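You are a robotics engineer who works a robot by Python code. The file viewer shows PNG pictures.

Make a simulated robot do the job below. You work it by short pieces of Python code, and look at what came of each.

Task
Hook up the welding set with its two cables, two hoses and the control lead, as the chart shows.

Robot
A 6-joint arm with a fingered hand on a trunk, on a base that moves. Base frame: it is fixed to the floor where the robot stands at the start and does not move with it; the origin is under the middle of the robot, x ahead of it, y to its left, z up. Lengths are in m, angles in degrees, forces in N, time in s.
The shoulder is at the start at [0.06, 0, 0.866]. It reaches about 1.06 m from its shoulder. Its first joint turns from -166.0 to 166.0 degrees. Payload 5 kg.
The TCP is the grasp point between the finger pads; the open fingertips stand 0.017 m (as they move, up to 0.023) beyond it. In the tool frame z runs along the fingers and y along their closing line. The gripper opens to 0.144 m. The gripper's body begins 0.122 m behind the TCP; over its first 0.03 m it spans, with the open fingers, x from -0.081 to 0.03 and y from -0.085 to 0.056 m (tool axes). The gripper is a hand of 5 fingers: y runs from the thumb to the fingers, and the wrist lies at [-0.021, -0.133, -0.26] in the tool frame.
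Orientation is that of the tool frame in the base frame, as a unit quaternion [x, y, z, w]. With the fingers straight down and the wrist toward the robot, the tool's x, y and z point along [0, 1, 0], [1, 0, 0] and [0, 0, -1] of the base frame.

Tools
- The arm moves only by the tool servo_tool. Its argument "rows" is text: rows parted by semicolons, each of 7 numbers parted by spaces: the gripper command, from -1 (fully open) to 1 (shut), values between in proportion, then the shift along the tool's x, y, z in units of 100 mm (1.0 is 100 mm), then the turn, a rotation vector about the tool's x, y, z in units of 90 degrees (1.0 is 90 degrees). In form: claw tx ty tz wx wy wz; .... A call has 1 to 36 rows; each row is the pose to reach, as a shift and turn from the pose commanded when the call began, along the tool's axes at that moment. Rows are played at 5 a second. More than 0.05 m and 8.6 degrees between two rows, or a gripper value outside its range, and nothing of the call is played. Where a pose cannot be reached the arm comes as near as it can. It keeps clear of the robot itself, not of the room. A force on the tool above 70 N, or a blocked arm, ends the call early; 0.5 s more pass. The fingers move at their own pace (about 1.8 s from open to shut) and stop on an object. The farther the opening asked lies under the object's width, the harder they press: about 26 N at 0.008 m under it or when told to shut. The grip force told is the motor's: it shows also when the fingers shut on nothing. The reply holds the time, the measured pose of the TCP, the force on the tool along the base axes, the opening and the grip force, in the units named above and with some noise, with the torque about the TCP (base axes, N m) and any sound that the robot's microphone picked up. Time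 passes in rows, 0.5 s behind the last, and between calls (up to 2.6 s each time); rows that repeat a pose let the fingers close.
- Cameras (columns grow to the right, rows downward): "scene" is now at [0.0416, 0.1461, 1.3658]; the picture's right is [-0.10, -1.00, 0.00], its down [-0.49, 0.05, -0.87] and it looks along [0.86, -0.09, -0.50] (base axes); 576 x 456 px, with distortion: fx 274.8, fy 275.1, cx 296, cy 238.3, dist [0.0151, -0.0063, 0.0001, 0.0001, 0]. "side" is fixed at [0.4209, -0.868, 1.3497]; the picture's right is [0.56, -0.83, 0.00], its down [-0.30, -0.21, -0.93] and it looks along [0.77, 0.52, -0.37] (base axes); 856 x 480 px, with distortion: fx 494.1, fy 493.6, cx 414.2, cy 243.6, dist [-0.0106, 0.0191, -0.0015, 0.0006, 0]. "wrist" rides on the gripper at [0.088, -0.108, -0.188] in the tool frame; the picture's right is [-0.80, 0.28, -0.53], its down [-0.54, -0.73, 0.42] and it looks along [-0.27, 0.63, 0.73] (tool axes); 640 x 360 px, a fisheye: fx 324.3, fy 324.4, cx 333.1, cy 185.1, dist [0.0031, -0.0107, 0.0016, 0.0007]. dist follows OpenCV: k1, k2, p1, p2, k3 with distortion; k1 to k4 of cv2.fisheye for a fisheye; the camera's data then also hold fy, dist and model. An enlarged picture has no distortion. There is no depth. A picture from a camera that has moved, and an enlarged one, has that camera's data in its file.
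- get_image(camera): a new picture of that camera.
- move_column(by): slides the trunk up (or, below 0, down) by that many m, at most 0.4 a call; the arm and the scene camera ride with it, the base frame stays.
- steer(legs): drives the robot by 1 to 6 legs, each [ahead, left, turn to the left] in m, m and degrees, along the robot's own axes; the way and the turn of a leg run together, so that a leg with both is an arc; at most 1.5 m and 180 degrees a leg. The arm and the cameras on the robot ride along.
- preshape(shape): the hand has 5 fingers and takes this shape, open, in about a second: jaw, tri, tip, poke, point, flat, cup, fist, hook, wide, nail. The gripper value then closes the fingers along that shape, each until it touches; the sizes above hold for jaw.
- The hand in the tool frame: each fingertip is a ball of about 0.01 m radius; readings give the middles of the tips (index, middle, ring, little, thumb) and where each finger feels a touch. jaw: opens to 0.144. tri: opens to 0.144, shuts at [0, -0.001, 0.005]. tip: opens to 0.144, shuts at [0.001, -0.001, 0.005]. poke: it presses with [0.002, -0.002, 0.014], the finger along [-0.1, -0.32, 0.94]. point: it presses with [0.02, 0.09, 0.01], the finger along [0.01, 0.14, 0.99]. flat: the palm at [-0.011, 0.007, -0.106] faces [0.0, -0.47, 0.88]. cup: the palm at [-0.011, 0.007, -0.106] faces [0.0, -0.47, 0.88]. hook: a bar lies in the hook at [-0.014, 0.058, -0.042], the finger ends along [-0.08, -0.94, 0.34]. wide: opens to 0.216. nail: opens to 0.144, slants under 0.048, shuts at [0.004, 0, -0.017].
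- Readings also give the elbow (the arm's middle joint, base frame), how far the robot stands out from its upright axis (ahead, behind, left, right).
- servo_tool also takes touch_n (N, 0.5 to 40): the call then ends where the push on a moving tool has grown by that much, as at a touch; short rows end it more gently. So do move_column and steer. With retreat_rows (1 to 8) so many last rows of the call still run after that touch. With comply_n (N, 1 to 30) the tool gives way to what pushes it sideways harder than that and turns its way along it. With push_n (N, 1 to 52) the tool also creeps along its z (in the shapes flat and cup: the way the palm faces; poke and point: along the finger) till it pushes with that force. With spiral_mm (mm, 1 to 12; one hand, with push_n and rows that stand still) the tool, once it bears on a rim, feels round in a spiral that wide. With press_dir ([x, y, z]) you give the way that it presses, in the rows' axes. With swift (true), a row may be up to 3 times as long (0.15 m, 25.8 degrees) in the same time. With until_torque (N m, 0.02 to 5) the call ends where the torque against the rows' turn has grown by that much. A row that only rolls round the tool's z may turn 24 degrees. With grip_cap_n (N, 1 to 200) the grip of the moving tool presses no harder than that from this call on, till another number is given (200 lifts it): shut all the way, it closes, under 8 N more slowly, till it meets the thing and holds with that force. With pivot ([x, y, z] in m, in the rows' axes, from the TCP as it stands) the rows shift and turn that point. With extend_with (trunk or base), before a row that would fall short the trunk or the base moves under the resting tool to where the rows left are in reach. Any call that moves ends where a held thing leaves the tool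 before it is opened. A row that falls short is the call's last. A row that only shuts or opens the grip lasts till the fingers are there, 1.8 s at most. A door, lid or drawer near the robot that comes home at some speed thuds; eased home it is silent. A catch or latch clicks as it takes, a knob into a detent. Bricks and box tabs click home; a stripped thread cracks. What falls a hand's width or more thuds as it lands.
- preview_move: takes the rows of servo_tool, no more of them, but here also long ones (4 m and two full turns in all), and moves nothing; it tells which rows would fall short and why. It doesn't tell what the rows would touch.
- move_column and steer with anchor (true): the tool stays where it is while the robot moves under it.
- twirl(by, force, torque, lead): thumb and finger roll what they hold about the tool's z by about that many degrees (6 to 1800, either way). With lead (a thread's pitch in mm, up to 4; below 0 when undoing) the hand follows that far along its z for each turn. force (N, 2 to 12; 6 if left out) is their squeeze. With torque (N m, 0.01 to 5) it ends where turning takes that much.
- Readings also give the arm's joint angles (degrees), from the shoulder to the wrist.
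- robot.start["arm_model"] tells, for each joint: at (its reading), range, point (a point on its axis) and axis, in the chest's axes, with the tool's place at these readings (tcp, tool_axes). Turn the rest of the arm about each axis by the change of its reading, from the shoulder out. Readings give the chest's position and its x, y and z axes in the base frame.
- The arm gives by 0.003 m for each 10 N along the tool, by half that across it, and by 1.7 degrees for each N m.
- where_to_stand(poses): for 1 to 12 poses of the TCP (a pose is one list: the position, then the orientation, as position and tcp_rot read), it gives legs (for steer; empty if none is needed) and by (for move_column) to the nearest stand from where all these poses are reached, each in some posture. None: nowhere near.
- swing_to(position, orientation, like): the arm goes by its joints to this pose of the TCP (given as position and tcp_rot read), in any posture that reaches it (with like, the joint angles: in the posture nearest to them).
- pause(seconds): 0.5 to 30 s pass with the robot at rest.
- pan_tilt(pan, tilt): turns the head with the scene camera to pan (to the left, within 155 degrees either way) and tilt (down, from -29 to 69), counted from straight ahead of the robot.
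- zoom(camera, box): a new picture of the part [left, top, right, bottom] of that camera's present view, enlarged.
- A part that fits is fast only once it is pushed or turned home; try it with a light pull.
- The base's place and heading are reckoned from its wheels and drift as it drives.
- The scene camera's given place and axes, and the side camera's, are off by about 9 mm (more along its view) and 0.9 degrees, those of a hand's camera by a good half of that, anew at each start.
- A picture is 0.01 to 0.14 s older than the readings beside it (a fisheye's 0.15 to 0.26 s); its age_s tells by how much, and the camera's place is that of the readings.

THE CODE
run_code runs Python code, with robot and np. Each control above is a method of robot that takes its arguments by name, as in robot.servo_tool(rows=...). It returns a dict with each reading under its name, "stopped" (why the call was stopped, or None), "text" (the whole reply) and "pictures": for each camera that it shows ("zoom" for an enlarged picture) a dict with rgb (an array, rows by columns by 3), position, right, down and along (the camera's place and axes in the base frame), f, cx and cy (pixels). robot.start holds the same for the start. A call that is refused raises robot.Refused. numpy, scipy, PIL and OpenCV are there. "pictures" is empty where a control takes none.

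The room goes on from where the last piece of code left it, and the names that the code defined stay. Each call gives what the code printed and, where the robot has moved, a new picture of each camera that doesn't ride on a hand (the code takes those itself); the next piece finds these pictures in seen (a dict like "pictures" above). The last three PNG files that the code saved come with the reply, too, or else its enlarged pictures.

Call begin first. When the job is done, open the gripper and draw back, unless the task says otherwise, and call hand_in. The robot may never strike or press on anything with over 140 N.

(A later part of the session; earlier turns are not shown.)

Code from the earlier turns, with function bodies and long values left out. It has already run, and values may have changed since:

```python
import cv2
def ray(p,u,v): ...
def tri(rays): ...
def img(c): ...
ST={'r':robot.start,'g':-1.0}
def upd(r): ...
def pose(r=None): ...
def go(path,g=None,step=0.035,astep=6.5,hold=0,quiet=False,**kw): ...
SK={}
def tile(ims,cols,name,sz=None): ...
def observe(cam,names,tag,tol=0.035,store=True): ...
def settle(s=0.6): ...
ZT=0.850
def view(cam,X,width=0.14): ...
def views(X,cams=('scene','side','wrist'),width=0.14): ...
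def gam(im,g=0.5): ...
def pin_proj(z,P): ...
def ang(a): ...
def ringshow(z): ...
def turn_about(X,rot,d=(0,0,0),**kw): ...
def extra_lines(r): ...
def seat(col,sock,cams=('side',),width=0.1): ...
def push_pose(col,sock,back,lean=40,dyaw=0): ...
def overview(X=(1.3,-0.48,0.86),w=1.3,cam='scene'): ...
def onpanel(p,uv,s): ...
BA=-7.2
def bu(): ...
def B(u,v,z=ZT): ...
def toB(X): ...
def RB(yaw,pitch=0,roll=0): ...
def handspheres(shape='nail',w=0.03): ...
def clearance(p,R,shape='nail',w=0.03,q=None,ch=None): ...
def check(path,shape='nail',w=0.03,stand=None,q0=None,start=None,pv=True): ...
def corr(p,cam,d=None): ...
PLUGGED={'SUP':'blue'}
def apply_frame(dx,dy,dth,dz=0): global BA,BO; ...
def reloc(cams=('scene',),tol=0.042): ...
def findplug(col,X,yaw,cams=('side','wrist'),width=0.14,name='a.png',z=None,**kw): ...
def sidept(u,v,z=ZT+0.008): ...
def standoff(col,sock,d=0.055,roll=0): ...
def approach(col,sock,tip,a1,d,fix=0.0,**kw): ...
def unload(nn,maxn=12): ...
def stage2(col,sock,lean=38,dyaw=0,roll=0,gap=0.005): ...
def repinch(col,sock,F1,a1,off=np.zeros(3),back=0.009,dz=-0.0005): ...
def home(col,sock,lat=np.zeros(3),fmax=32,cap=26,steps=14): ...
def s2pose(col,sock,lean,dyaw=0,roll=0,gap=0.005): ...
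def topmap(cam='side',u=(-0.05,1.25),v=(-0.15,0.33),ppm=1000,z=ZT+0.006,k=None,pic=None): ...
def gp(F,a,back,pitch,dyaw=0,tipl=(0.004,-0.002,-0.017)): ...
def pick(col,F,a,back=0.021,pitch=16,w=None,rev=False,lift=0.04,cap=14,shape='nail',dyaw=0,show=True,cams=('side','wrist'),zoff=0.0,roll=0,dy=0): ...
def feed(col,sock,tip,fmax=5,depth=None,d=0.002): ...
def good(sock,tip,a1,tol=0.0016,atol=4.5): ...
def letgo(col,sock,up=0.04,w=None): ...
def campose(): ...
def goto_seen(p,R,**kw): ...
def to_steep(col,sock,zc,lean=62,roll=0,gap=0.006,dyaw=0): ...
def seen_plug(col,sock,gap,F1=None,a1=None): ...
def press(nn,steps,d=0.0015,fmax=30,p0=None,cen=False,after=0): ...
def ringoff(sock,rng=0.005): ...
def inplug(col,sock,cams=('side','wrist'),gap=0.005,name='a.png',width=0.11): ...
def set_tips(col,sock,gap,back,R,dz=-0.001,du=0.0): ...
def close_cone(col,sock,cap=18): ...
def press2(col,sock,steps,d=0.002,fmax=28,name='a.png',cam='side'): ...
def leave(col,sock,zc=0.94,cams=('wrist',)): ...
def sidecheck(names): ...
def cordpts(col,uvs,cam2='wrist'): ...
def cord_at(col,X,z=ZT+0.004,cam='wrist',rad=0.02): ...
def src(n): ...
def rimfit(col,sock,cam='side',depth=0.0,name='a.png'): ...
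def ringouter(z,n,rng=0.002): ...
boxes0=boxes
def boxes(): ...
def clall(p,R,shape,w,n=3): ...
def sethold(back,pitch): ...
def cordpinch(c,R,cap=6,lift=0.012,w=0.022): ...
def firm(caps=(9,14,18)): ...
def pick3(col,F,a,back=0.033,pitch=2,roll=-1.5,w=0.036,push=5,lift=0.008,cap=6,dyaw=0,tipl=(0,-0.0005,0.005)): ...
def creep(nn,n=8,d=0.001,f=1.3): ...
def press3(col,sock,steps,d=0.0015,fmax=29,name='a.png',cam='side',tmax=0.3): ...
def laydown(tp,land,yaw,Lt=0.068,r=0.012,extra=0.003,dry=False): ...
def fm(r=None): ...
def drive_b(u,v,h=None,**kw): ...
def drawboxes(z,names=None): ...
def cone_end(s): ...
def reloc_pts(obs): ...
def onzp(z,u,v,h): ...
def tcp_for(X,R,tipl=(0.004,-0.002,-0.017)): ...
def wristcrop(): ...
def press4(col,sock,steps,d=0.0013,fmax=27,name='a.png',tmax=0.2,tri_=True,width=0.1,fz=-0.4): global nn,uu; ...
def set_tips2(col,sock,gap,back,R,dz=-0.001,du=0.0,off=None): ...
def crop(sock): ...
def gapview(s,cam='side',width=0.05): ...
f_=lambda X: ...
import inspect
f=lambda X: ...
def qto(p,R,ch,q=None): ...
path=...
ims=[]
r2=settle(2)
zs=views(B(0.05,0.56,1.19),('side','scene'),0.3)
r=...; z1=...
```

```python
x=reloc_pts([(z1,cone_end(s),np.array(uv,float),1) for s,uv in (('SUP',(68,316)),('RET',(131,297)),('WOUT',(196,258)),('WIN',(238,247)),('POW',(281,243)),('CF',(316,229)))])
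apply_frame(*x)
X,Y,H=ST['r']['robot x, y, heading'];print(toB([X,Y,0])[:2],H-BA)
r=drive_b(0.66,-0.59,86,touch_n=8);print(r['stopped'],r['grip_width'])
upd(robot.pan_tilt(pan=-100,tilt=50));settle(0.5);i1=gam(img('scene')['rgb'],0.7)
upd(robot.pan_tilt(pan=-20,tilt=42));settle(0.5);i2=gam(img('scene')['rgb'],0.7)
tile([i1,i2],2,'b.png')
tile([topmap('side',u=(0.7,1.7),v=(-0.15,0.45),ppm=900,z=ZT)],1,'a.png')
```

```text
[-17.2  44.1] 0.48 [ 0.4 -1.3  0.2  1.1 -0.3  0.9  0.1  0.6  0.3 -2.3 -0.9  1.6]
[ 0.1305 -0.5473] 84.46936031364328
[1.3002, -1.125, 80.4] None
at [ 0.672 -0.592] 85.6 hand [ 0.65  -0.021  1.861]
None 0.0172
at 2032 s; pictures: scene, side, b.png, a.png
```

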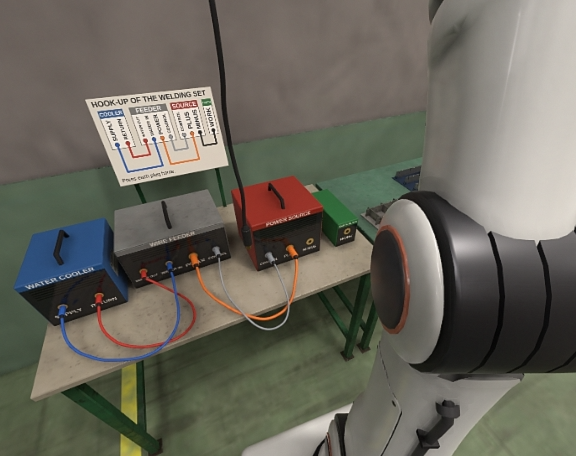

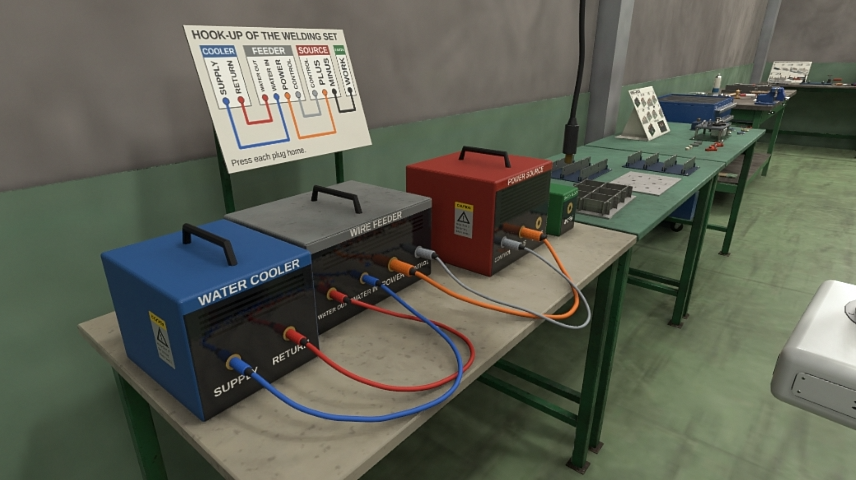

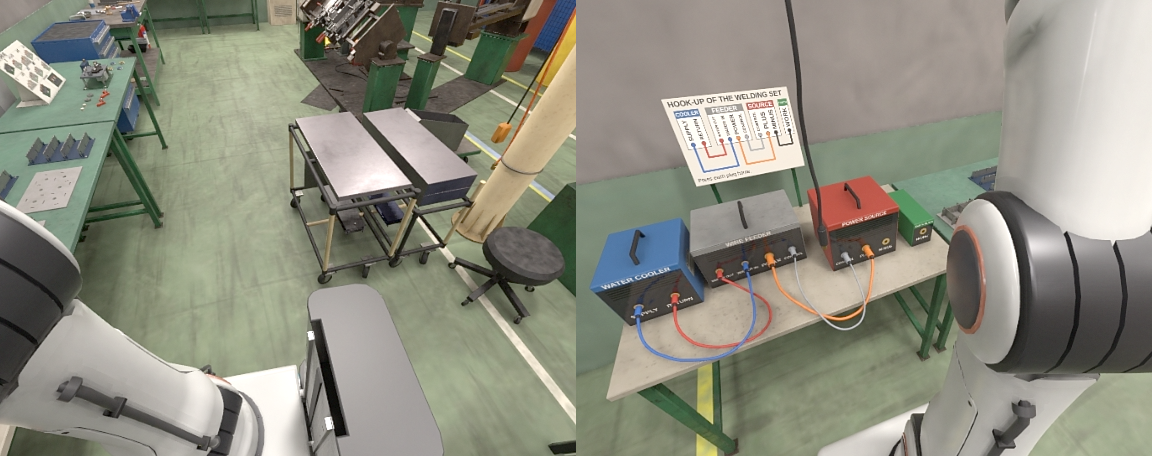

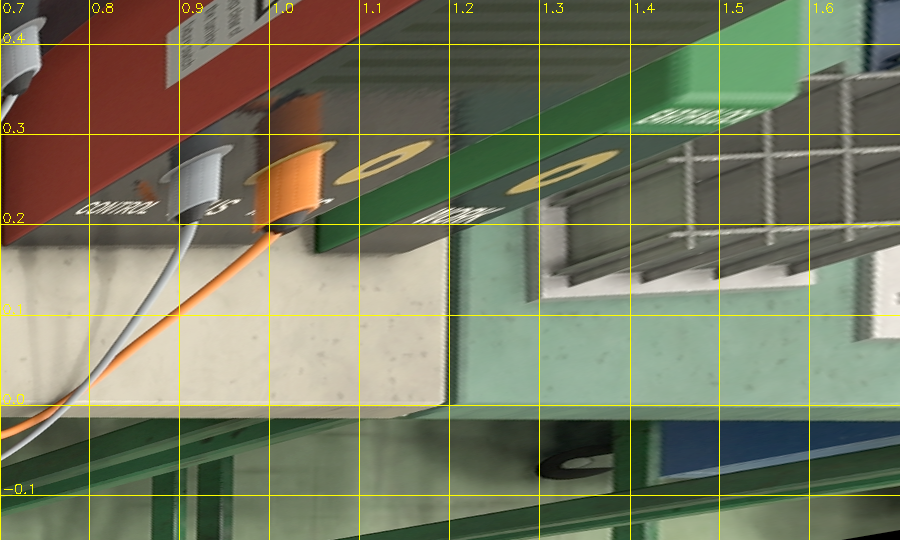

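```python
r=drive_b(0.89,-0.585,84,touch_n=8);print(r['stopped'],r['grip_width'])
upd(robot.pan_tilt(pan=-5,tilt=42));settle(1.5)
z1=view('scene',B(0.8,0.2,0.92),0.9)
im=drawboxes(z1)
for s in PLUGGED:
    u=pin_proj(z1,cone_end(s));cv2.circle(im,(int(u[0]),int(u[1])),2,(0,255,0),-1)
for s in ('MINUS','WORK'):
    u=pin_proj(z1,SK[s]);cv2.circle(im,(int(u[0]),int(u[1])),2,(255,0,255),-1)
tile([im],1,'a.png')
```

```text
[1.5192, -1.1361, 78.8] None
at [ 0.891 -0.583] 84.0 hand [ 0.886 -0.014  1.862]
None 0.0175
at 2041 s; pictures: scene, side, a.png
```

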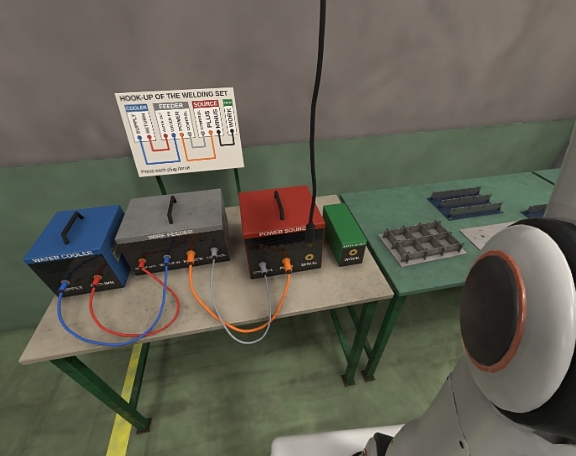

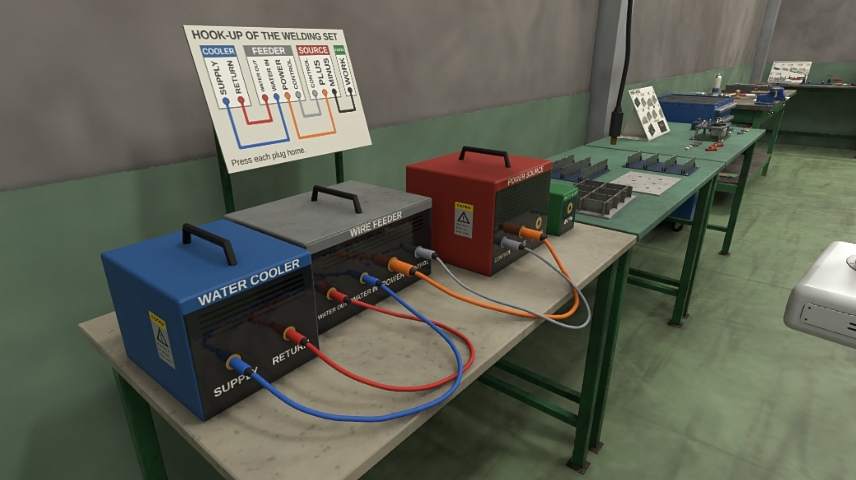

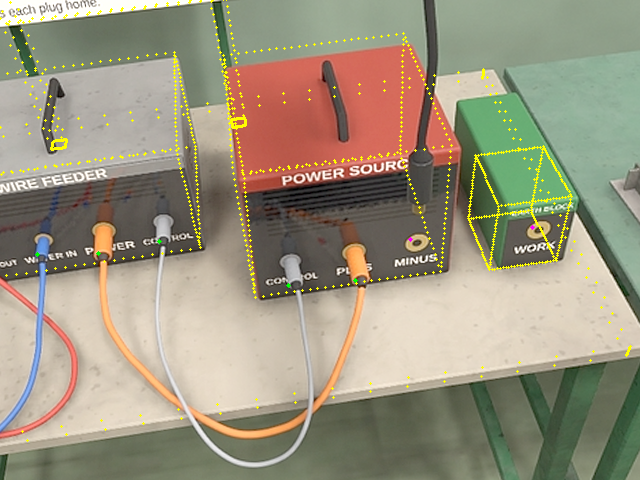

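```python
got=observe('scene',['MINUS','WORK'],'r',tol=0.042,store=False)
obs=[(corr(o['p'],'scene'),SK[n],np.array(o['c'],float),3) for n,o in got.items()]
zz=views(cone_end('SUP'),('scene',),0.12)+views(cone_end('POW'),('scene',),0.12)+views(cone_end('CS'),('scene',),0.12)
x=reloc_pts(obs+[(z1,cone_end(s),np.array(uv,float),0.5) for s,uv in (('WIN',(44,259)),('POW',(104,262)),('CF',(164,245)),('CS',(298,288)),('PLUS',(362,283)))])
apply_frame(*x)
ims=[]
for z,s in zip(zz,('SUP','POW','CS')):
    im=np.ascontiguousarray(gam(z['rgb'],0.7)).copy();u=pin_proj(z,cone_end(s));cv2.circle(im,(int(u[0]),int(u[1])),3,(0,255,0),-1);ims.append(im)
tile(ims,3,'b.png')
tile([topmap('scene',u=(0.7,1.5),v=(-0.1,0.5),ppm=1100,z=ZT)],1,'a.png')
X,Y,H=ST['r']['robot x, y, heading'];print(toB([X,Y,0])[:2],H-BA)
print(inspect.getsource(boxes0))
```

```text
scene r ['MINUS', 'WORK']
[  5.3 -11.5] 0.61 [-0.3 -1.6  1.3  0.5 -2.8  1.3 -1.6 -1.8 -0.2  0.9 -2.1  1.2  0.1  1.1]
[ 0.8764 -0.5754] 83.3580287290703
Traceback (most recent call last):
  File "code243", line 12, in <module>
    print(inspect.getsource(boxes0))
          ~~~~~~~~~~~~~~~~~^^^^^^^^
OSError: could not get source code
at 2041 s; pictures: b.png, a.png
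```

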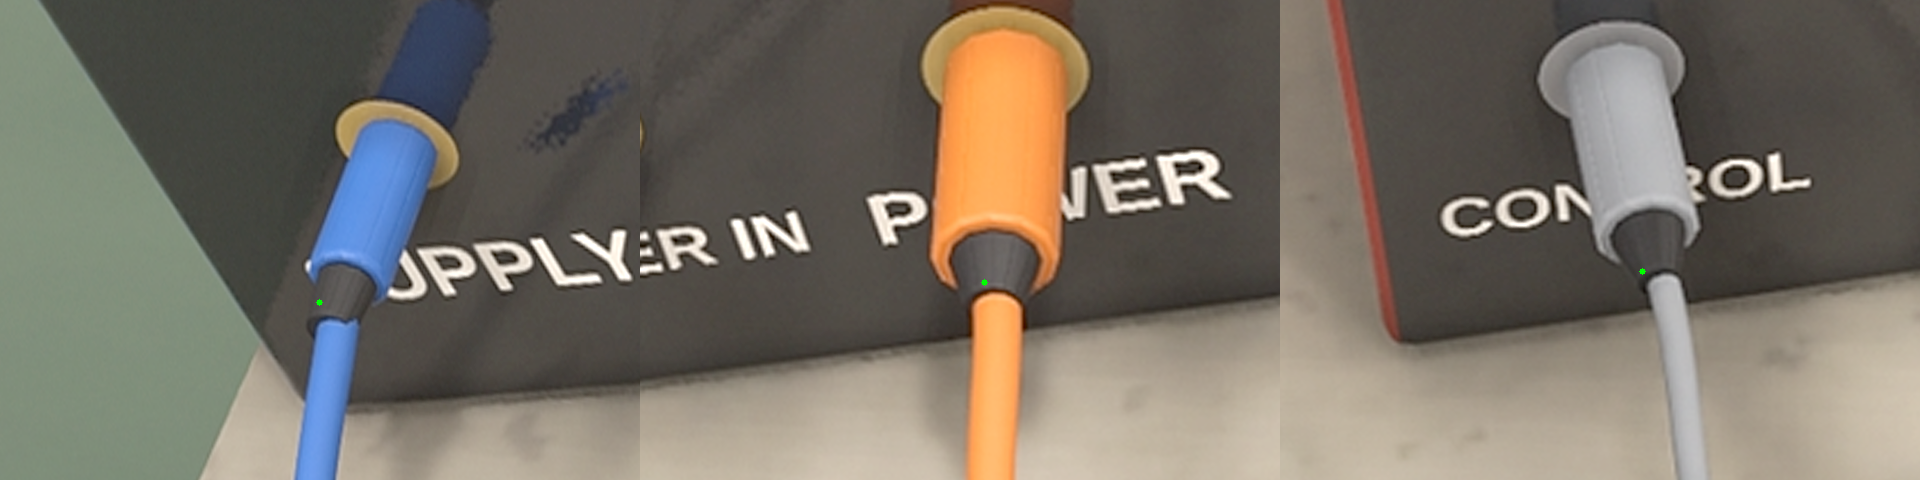

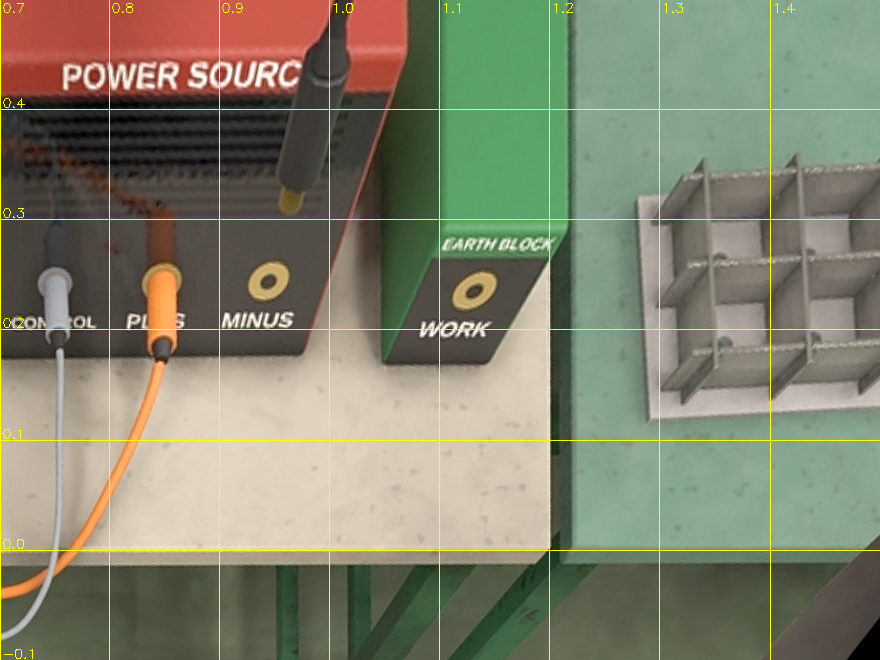

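```python
def hangtip(X,width=0.25,name='a.png'):
    zs=views(X,('side','scene'),width);rs=[];ims=[]
    for z in zs:
        im=np.asarray(z['rgb']);h=cv2.cvtColor(im,cv2.COLOR_RGB2HSV).astype(int)
        mk=((h[...,0]>14)&(h[...,0]<30)&(h[...,1]>110)&(h[...,2]>35)).astype(np.uint8)
        n,lab,st,ce=cv2.connectedComponentsWithStats(cv2.morphologyEx(mk,cv2.MORPH_OPEN,np.ones((3,3))))
        u0=pin_proj(z,X);c=[(np.linalg.norm(ce[i]-u0),i) for i in range(1,n) if st[i,4]>40 and st[i,4]>0.5*st[i,2]*st[i,3]]
        im=np.ascontiguousarray(gam(im,0.7)).copy()
        if c:
            i=min(c)[1];rs.append(ray(z,*ce[i]));cv2.circle(im,(int(ce[i][0]),int(ce[i][1])),3,(255,0,255),-1)
        ims.append(im)
    tile(ims,2,name)
    if len(rs)==2:
        T=tri(rs);print('pin middle',toB(T[0]).round(3),T[1:] );return T[0]
path=[(B(1.0,0.10,1.84),RB(105,83)),(B(1.005,0.12,1.70),RB(105,83))]
check(path+[(B(1.012,0.20,1.60),RB(105,83)),(B(1.012,0.20,1.555),RB(105,83)),(B(1.045,0.11,1.49),RB(100,72)),(B(1.05,0.07,1.44),RB(98,52)),(B(1.03,0.06,1.32),RB(95,30)),(B(0.98,0.07,1.2),RB(92,15))],'tri',0.024)
r=go(path,step=0.01,astep=2.5,touch_n=7,quiet=True);r2=settle(3);print(r['stopped'],r['grip_width'],r2['mean force'])
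p=pose()[0];T=hangtip(p-[0,0,0.70]);print(toB(p),toB(T)-toB(p))
```

```text
[1.   0.1  1.84] [  3.   8.  35. -32.  63.  79.] min|j6| 62 maxj4 43 (0.53, 'upper arm', 'table') 
[1.005 0.12  1.7  ] [  4.  -9.  79. -34.  33. 102.] min|j6| 33 maxj4 79 (0.53, 'upper arm', 'table') 
[1.012 0.2   1.6  ] [  3.  -1.  86. -54.  20. 130.] min|j6| 20 maxj4 86 (0.458, 'curled', 'source') 
[1.012 0.2   1.555] [  3.  -3.  93. -73.  16. 152.] min|j6| 16 maxj4 93 (0.414, 'curled', 'source') 
[1.045 0.11  1.49 ] [  6. -15. 107. -58.  23. 128.] min|j6| 17 maxj4 107 (0.401, 'curled', 'source') 
[1.05 0.07 1.44] [  4. -15. 102. -47.  46.  94.] min|j6| 30 maxj4 106 (0.366, 'thumb', 'source') 
[1.03 0.06 1.32] [ -3.  -6. 101. -58.  67.  87.] min|j6| 50 maxj4 102 (0.255, 'thumb', 'source') 
[0.98 0.07 1.2 ] [-10.   8.  98. -64.  79.  89.] min|j6| 69 maxj4 101 (0.143, 'index', 'source') 
every row is in reach
None 0.0164 [-0.14, -0.02, -2.04]
pin middle [1.001 0.122 1.   ] ([0.0015918583123856393, 0.0015918583123856584],)
[1.0033 0.1228 1.7   ] [-0.0023 -0.0008 -0.7001]
at 2057 s; pictures: scene, side, a.png
```

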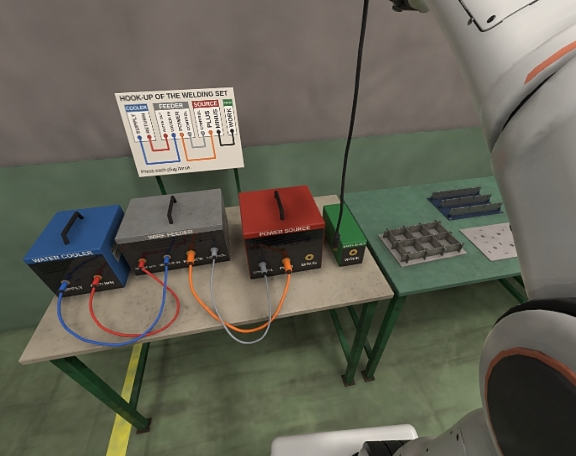

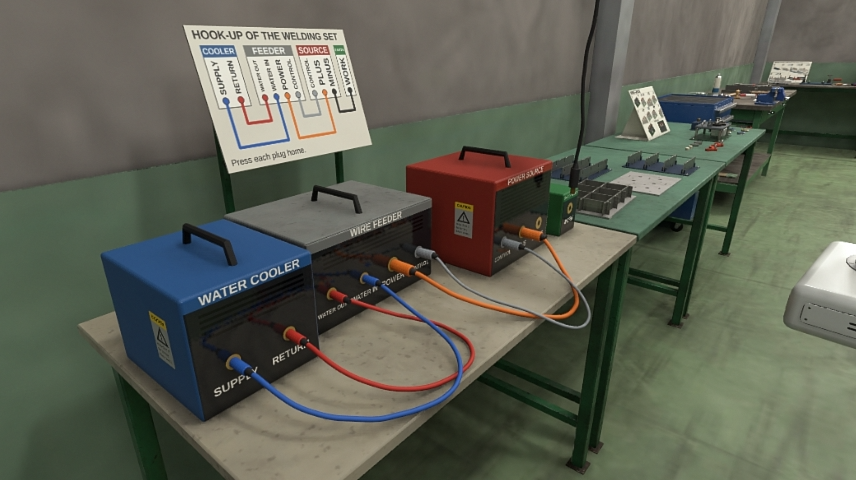

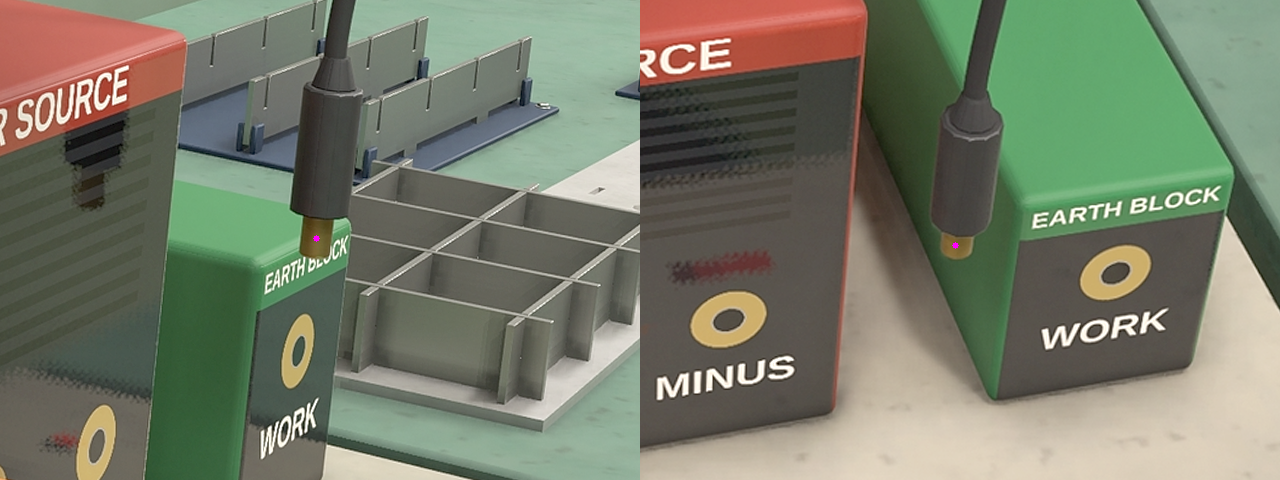

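```python
r=go([(B(1.014,0.15,1.62),RB(105,81)),(B(1.014,0.20,1.58),RB(105,79))],step=0.006,astep=1.5,touch_n=7,quiet=True);settle(2);print(r['stopped'])
ims=[gam(view('scene',B(1.03,0.15,0.9),0.3)['rgb'],0.7)]
for wp in [(B(1.014,0.197,1.557),RB(105,79)),(B(1.025,0.15,1.548),RB(105,78)),(B(1.04,0.11,1.52),RB(103,75)),(B(1.05,0.085,1.48),RB(100,68))]:
    r=go(wp,step=0.005,astep=1.5,touch_n=7,quiet=True);r2=settle(0.6);print(r['stopped'],r2['mean force'])
    ims.append(gam(view('scene',B(1.03,0.15,0.9),0.3)['rgb'],0.7))
tile(ims,3,'a.png')
```

```text
None
None [-0.36, 0.24, -2.12]
None [-0.1, -0.12, -1.31]
None [-0.2, 0.07, -0.64]
None [-0.07, -0.27, -1.11]
at 2078 s; pictures: scene, side, a.png
```

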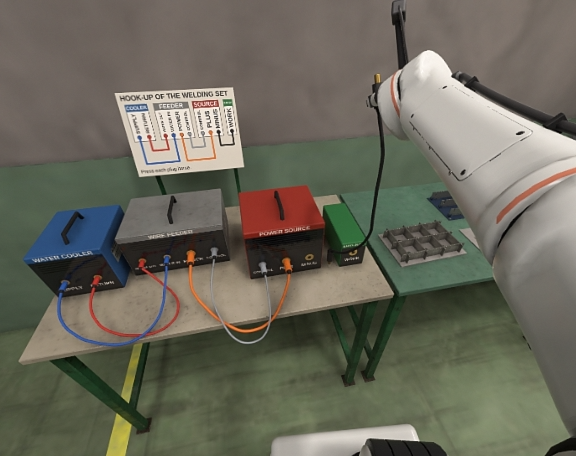

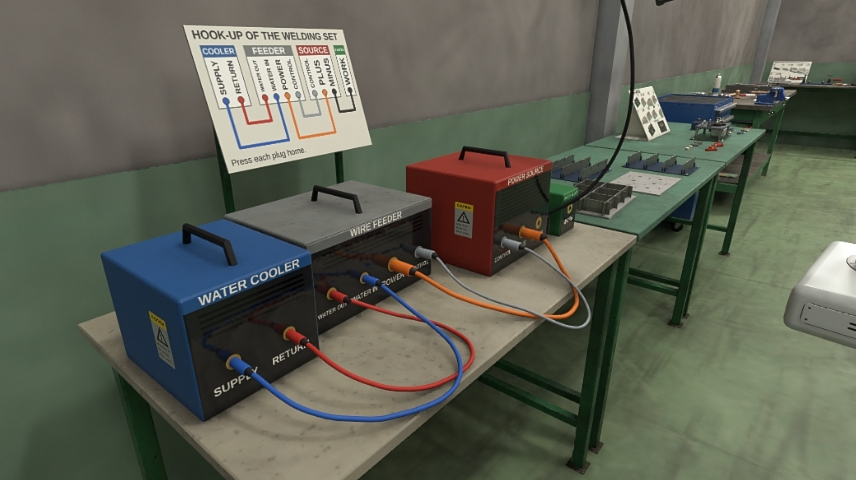

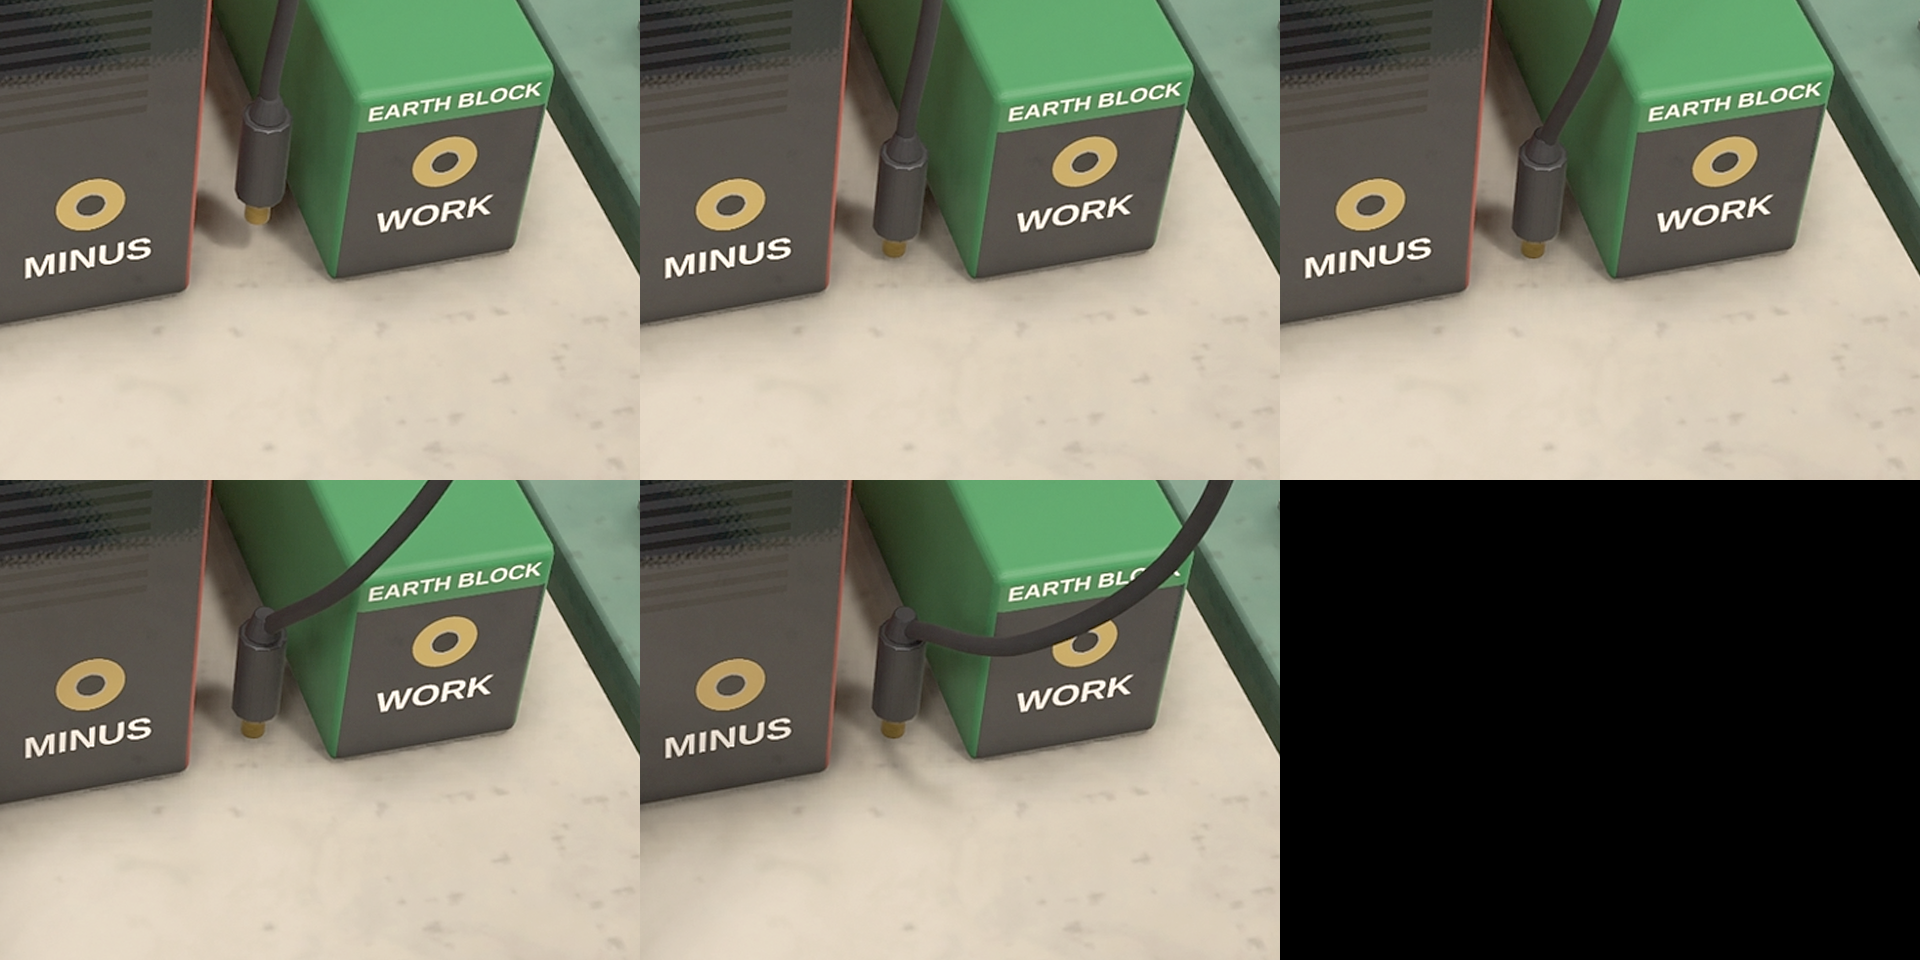

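```python
def standing():
    z=view('scene',B(1.03,0.15,0.9),0.3);return z
z0=standing();g0=cv2.cvtColor(np.asarray(z0['rgb']),cv2.COLOR_RGB2GRAY).astype(float)
ims=[]
for wp in [(B(1.055,0.05,1.485),RB(100,68)),(B(1.06,0.03,1.495),RB(100,68)),(B(1.065,0.015,1.505),RB(100,68)),(B(1.07,0.0,1.51),RB(100,68))]:
    r=go(wp,step=0.004,astep=1.5,touch_n=7,quiet=True);r2=settle(0.6)
    z=standing();g=cv2.cvtColor(np.asarray(z['rgb']),cv2.COLOR_RGB2GRAY).astype(float);d=np.abs(g-g0)[160:235,225:290].mean();print(r['stopped'],r2['mean force'],d)
    ims.append(gam(z['rgb'],0.7))
    if d>12: break
tile(ims,2,'a.png')
```

```text
None [-0.33, 0.0, -0.87] 2.092102564102564
None [0.4, -0.22, -1.25] 2.7312820512820513
None [0.18, 0.1, -1.77] 36.69374358974359
at 2086 s; pictures: scene, side, a.png
```

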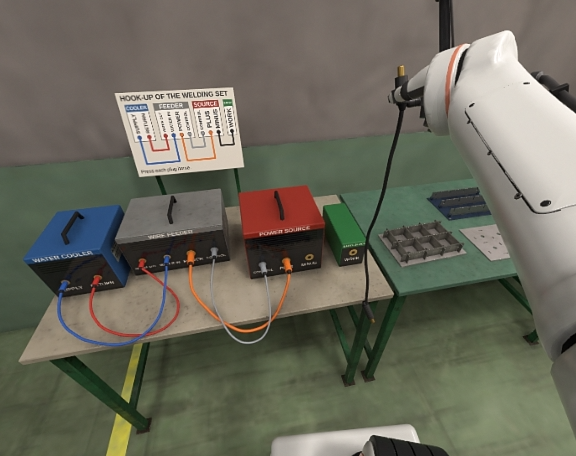

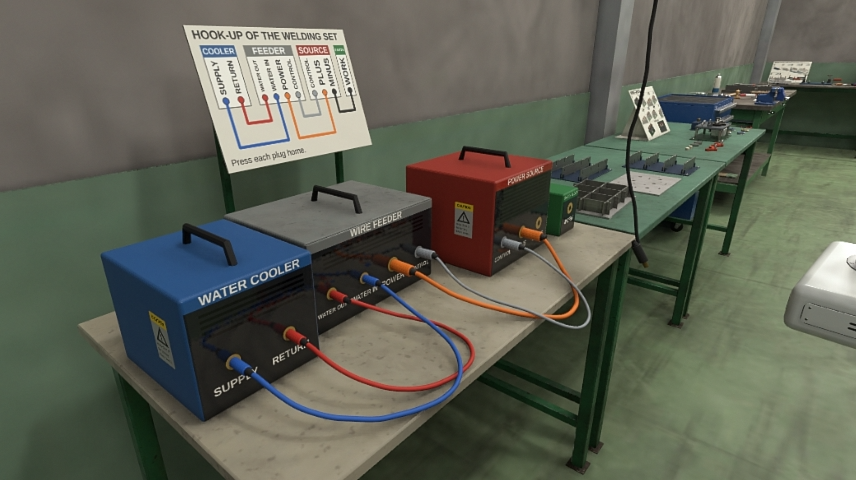

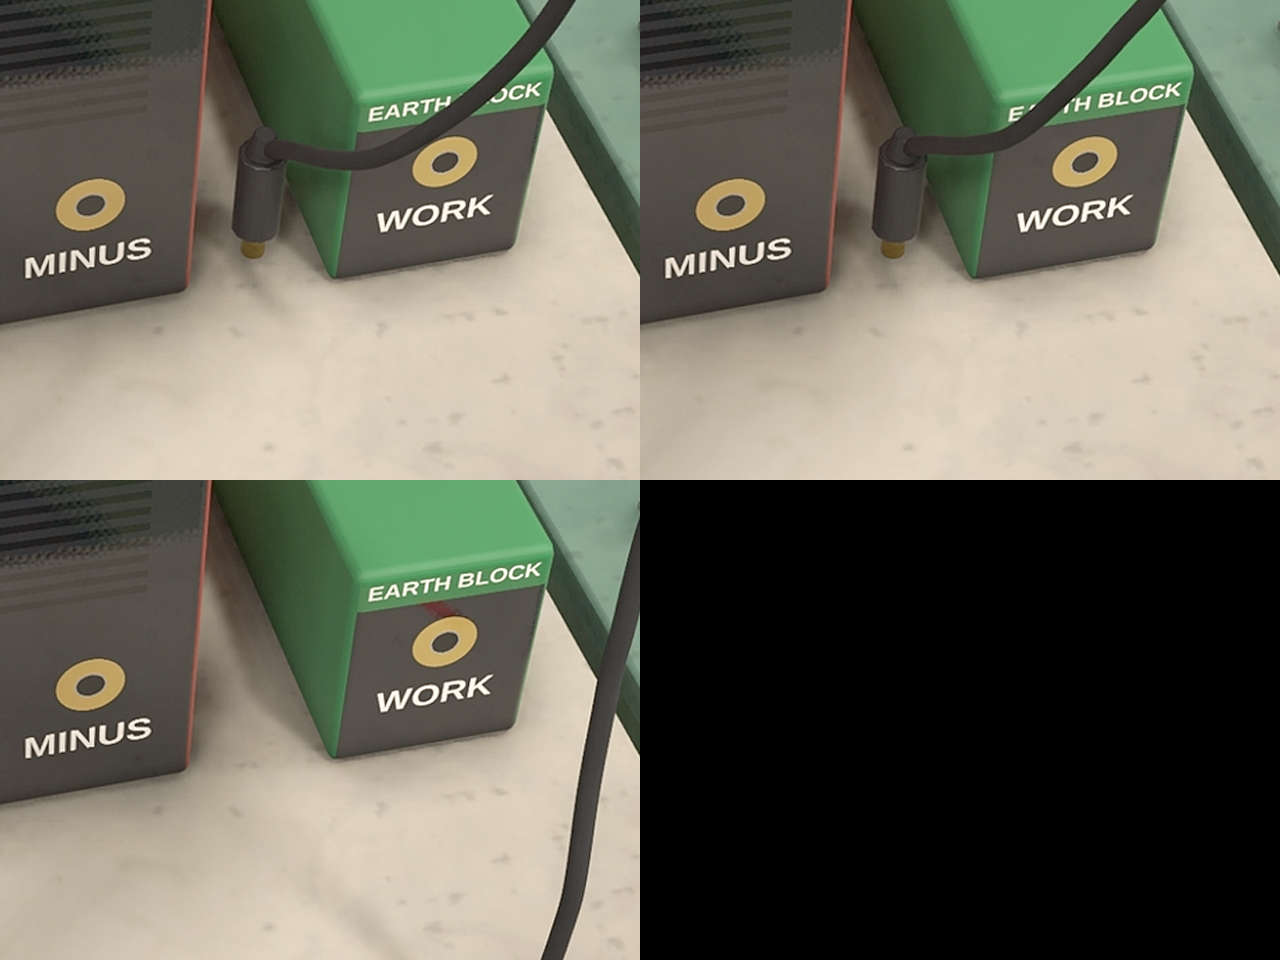

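```python
r=go([(B(1.06,-0.01,1.56),RB(103,74)),(B(1.05,0.0,1.62),RB(105,79))],step=0.006,astep=1.5,touch_n=7,quiet=True);print(r['stopped']);settle(2)
r=go([(B(1.017,0.12,1.60),RB(105,79)),(B(1.017,0.245,1.585),RB(105,79))],step=0.005,astep=1.5,touch_n=7,quiet=True);print(r['stopped']);r=settle(3);print(r['mean force'],r['grip_width'])
def pinpx(X,width=0.14):
    z=view('scene',X,width);im=np.asarray(z['rgb']);h=cv2.cvtColor(im,cv2.COLOR_RGB2HSV).astype(int)
    mk=((h[...,0]>12)&(h[...,0]<30)&(h[...,1]>130)&(h[...,2]>25)).astype(np.uint8)
    n,lab,st,ce=cv2.connectedComponentsWithStats(cv2.morphologyEx(mk,cv2.MORPH_OPEN,np.ones((3,3))))
    u0=pin_proj(z,X);c=[(np.linalg.norm(ce[i]-u0),i) for i in range(1,n) if st[i,4]>60 and st[i,4]>0.5*st[i,2]*st[i,3]]
    return z,(ce[min(c)[1]] if c else None)
XS=B(1.015,0.235,0.885);ims=[]
for zz_ in (1.585,1.570,1.564):
    go((B(1.017,0.245,zz_),RB(105,79)),step=0.003,quiet=True);r=settle(1.5)
    z,c=pinpx(XS);print(zz_,pose()[0][2].round(4),c,r['mean force']);ims.append(gam(z['rgb'],0.6))
tile(ims,3,'a.png')
```

```text
None
None
[-0.03, -0.24, -2.32] 0.017
1.585 1.5864 [322.5981 236.6679] [0.1, 0.07, -2.19]
1.57 1.5701 [312.0587 275.6544] [-0.06, 0.18, -2.08]
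1.564 1.566 [340.0278 290.5417] [0.21, 0.08, -2.19]
at 2119 s; pictures: scene, side, a.png
```

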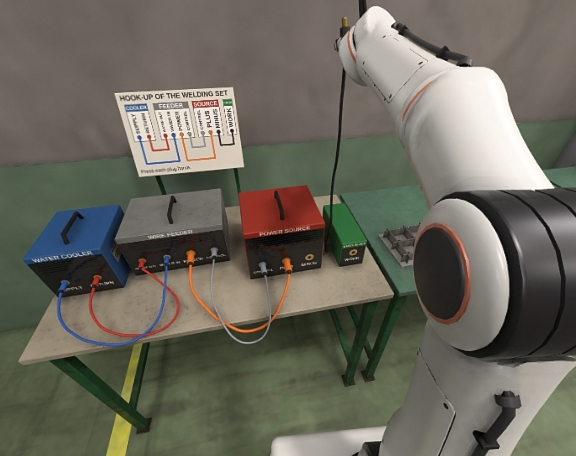

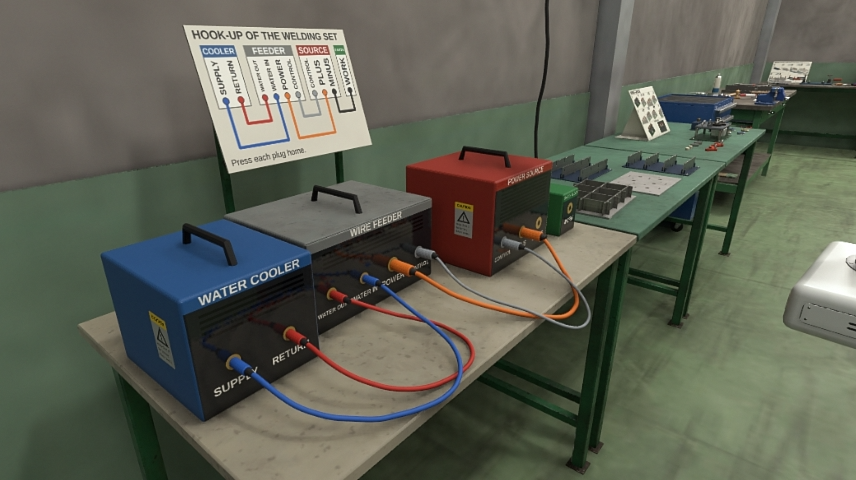

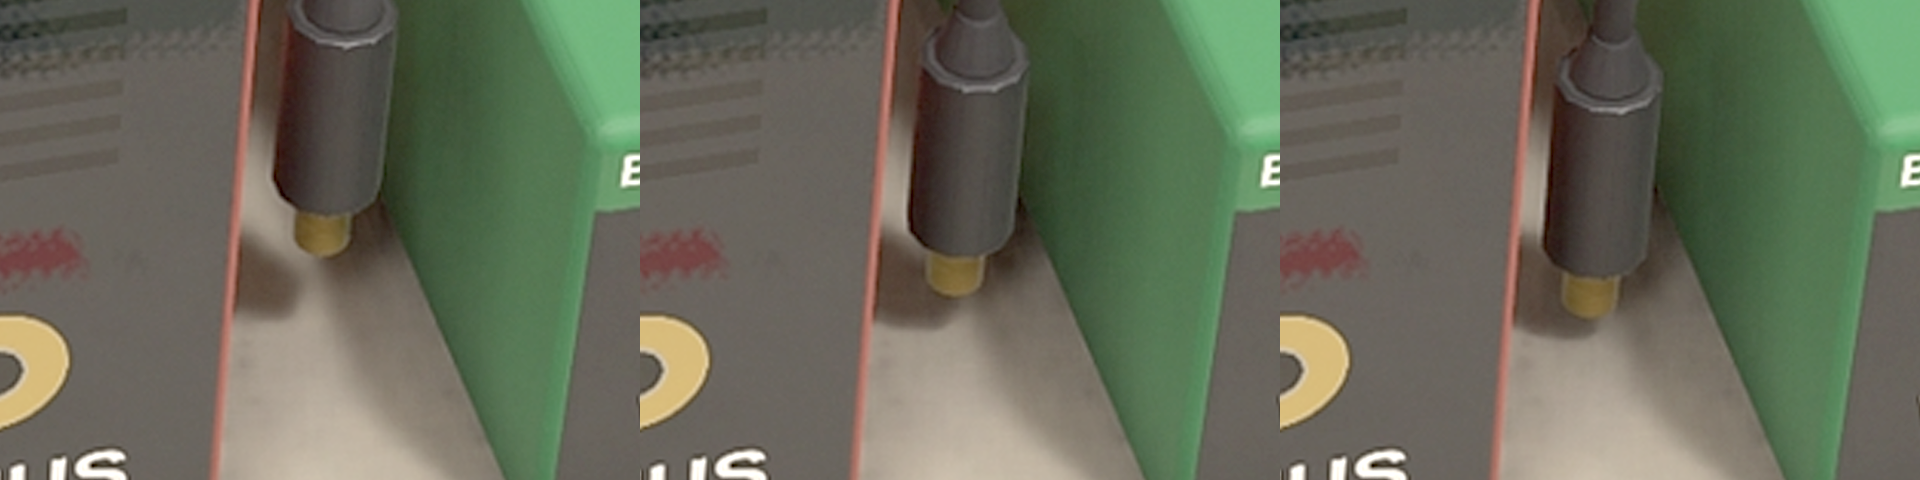

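```python
XS=B(1.015,0.22,0.88);ims=[];Rl=RB(105,79)
for zz_ in (1.560,1.558,1.556,1.554,1.552):
    go([(B(1.017,0.235,zz_+0.005),Rl)],step=0.004,quiet=True);settle(1.5);go([(B(1.017,0.235,zz_),Rl)],step=0.003,quiet=True);settle(1)
    z,c0=pinpx(XS,0.16);i0=gam(z['rgb'],0.6);h0=pose()[0][2]
    go([(B(1.021,0.195,zz_),Rl)],step=0.004,quiet=True);r=settle(1.5)
    z,c1=pinpx(XS,0.16);print(zz_,round(h0,4),pose()[0][2].round(4),c0,c1,r['mean force']);ims+=[i0,gam(z['rgb'],0.6)]
    if c1 is None or c0 is None or np.linalg.norm(c1-c0)<55: break
tile(ims[-4:],2,'a.png')
```

```text
1.56 1.5608 1.5594 [299.6621 269.7667] [361.3086 386.8611] [-0.05, 0.09, -2.28]
1.558 1.5593 1.5597 [307.7318 289.5609] [365.3723 390.4075] [-0.06, -0.12, -2.2]
1.556 1.5567 1.5551 [307.6821 301.1489] [351.4954 368.9881] [-0.1, -0.03, -1.84]
1.554 1.554 1.5532 [302.3261 285.3253] [302.3318 285.3478] [0.24, -0.06, -1.46]
at 2162 s; pictures: scene, side, a.png
```

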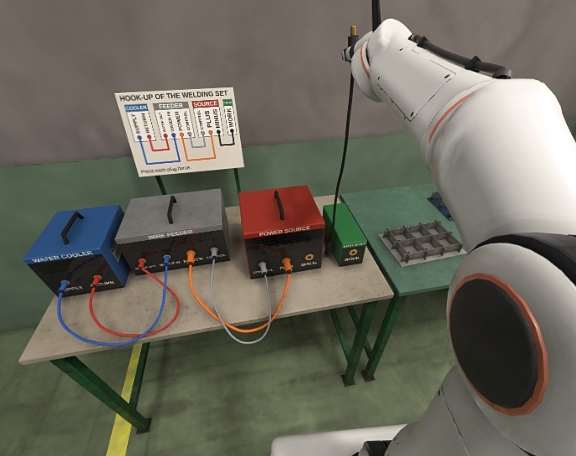

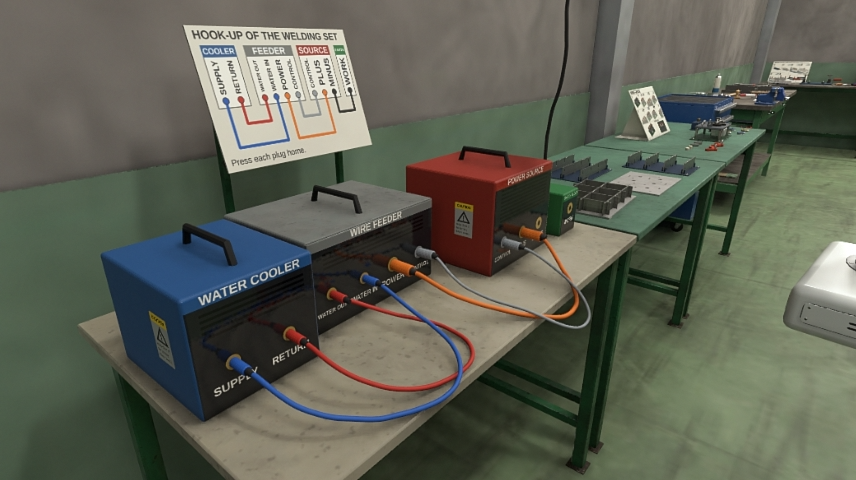

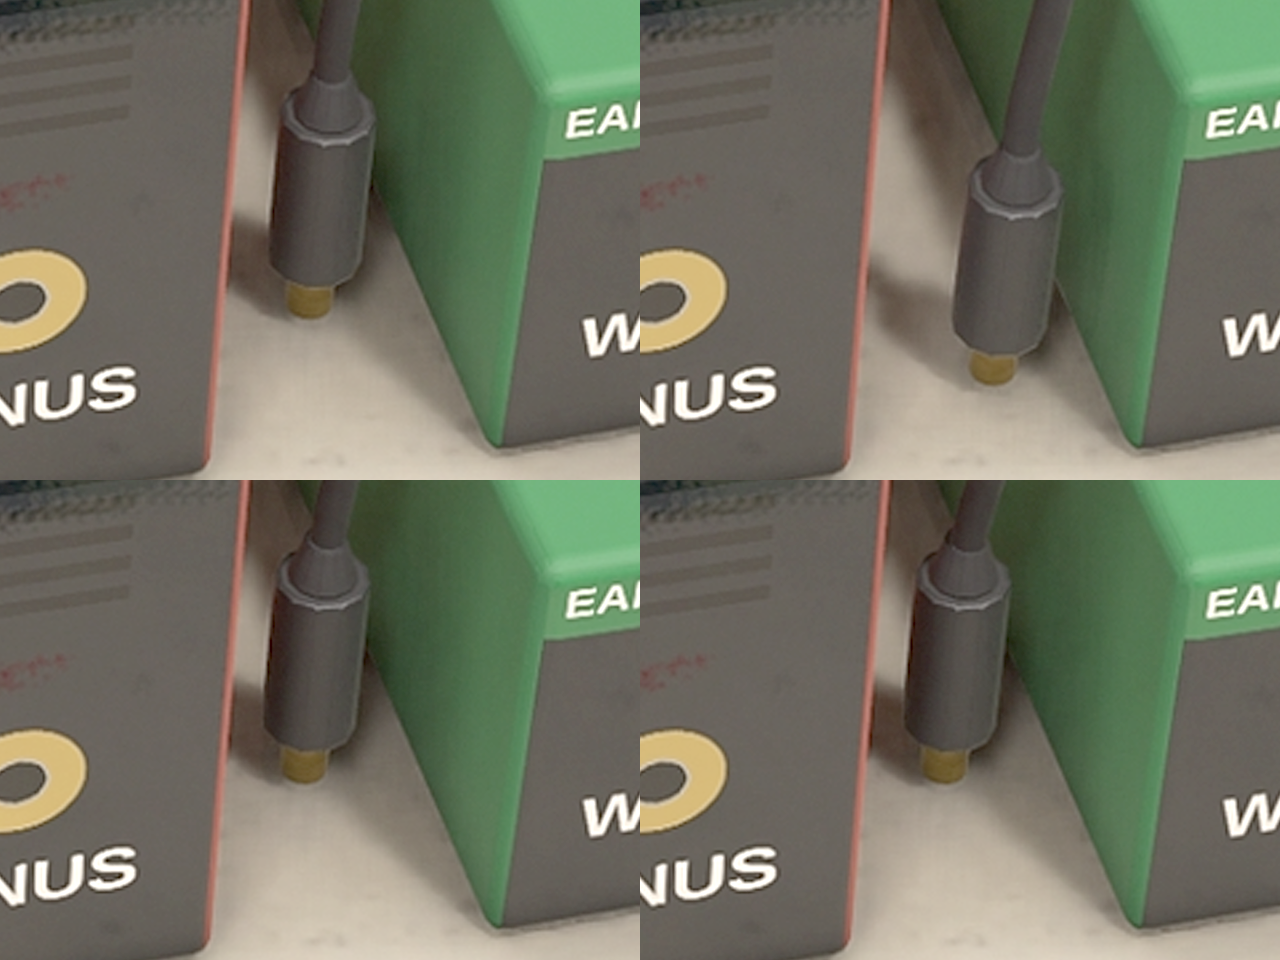

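```python
XS=B(1.02,0.20,0.88);z0=view('scene',XS,0.2);g0=cv2.cvtColor(np.asarray(z0['rgb']),cv2.COLOR_RGB2GRAY).astype(float)
ut=pin_proj(z0,B(1.012,0.232,0.905)).astype(int);print(ut)
ims=[gam(z0['rgb'],0.6)]
for v_ in (0.185,0.175,0.165,0.155,0.145):
    go([(B(1.021+(0.195-v_)*0.15,v_,1.553),Rl)],step=0.003,quiet=True);r=settle(0.8)
    z=view('scene',XS,0.2);g=cv2.cvtColor(np.asarray(z['rgb']),cv2.COLOR_RGB2GRAY).astype(float)
    d=np.abs(g-g0)[ut[1]-25:ut[1]+45,ut[0]-55:ut[0]+55].mean();print(v_,pose()[0][2].round(4),r['mean force'],d);ims.append(gam(z['rgb'],0.6))
    if d>4: break
tile(ims[-4:],2,'a.png')
```

```text
[271 116]
0.185 1.5533 [0.0, 0.2, -1.64] 12.587272727272728
at 2164 s; pictures: scene, side, a.png
```

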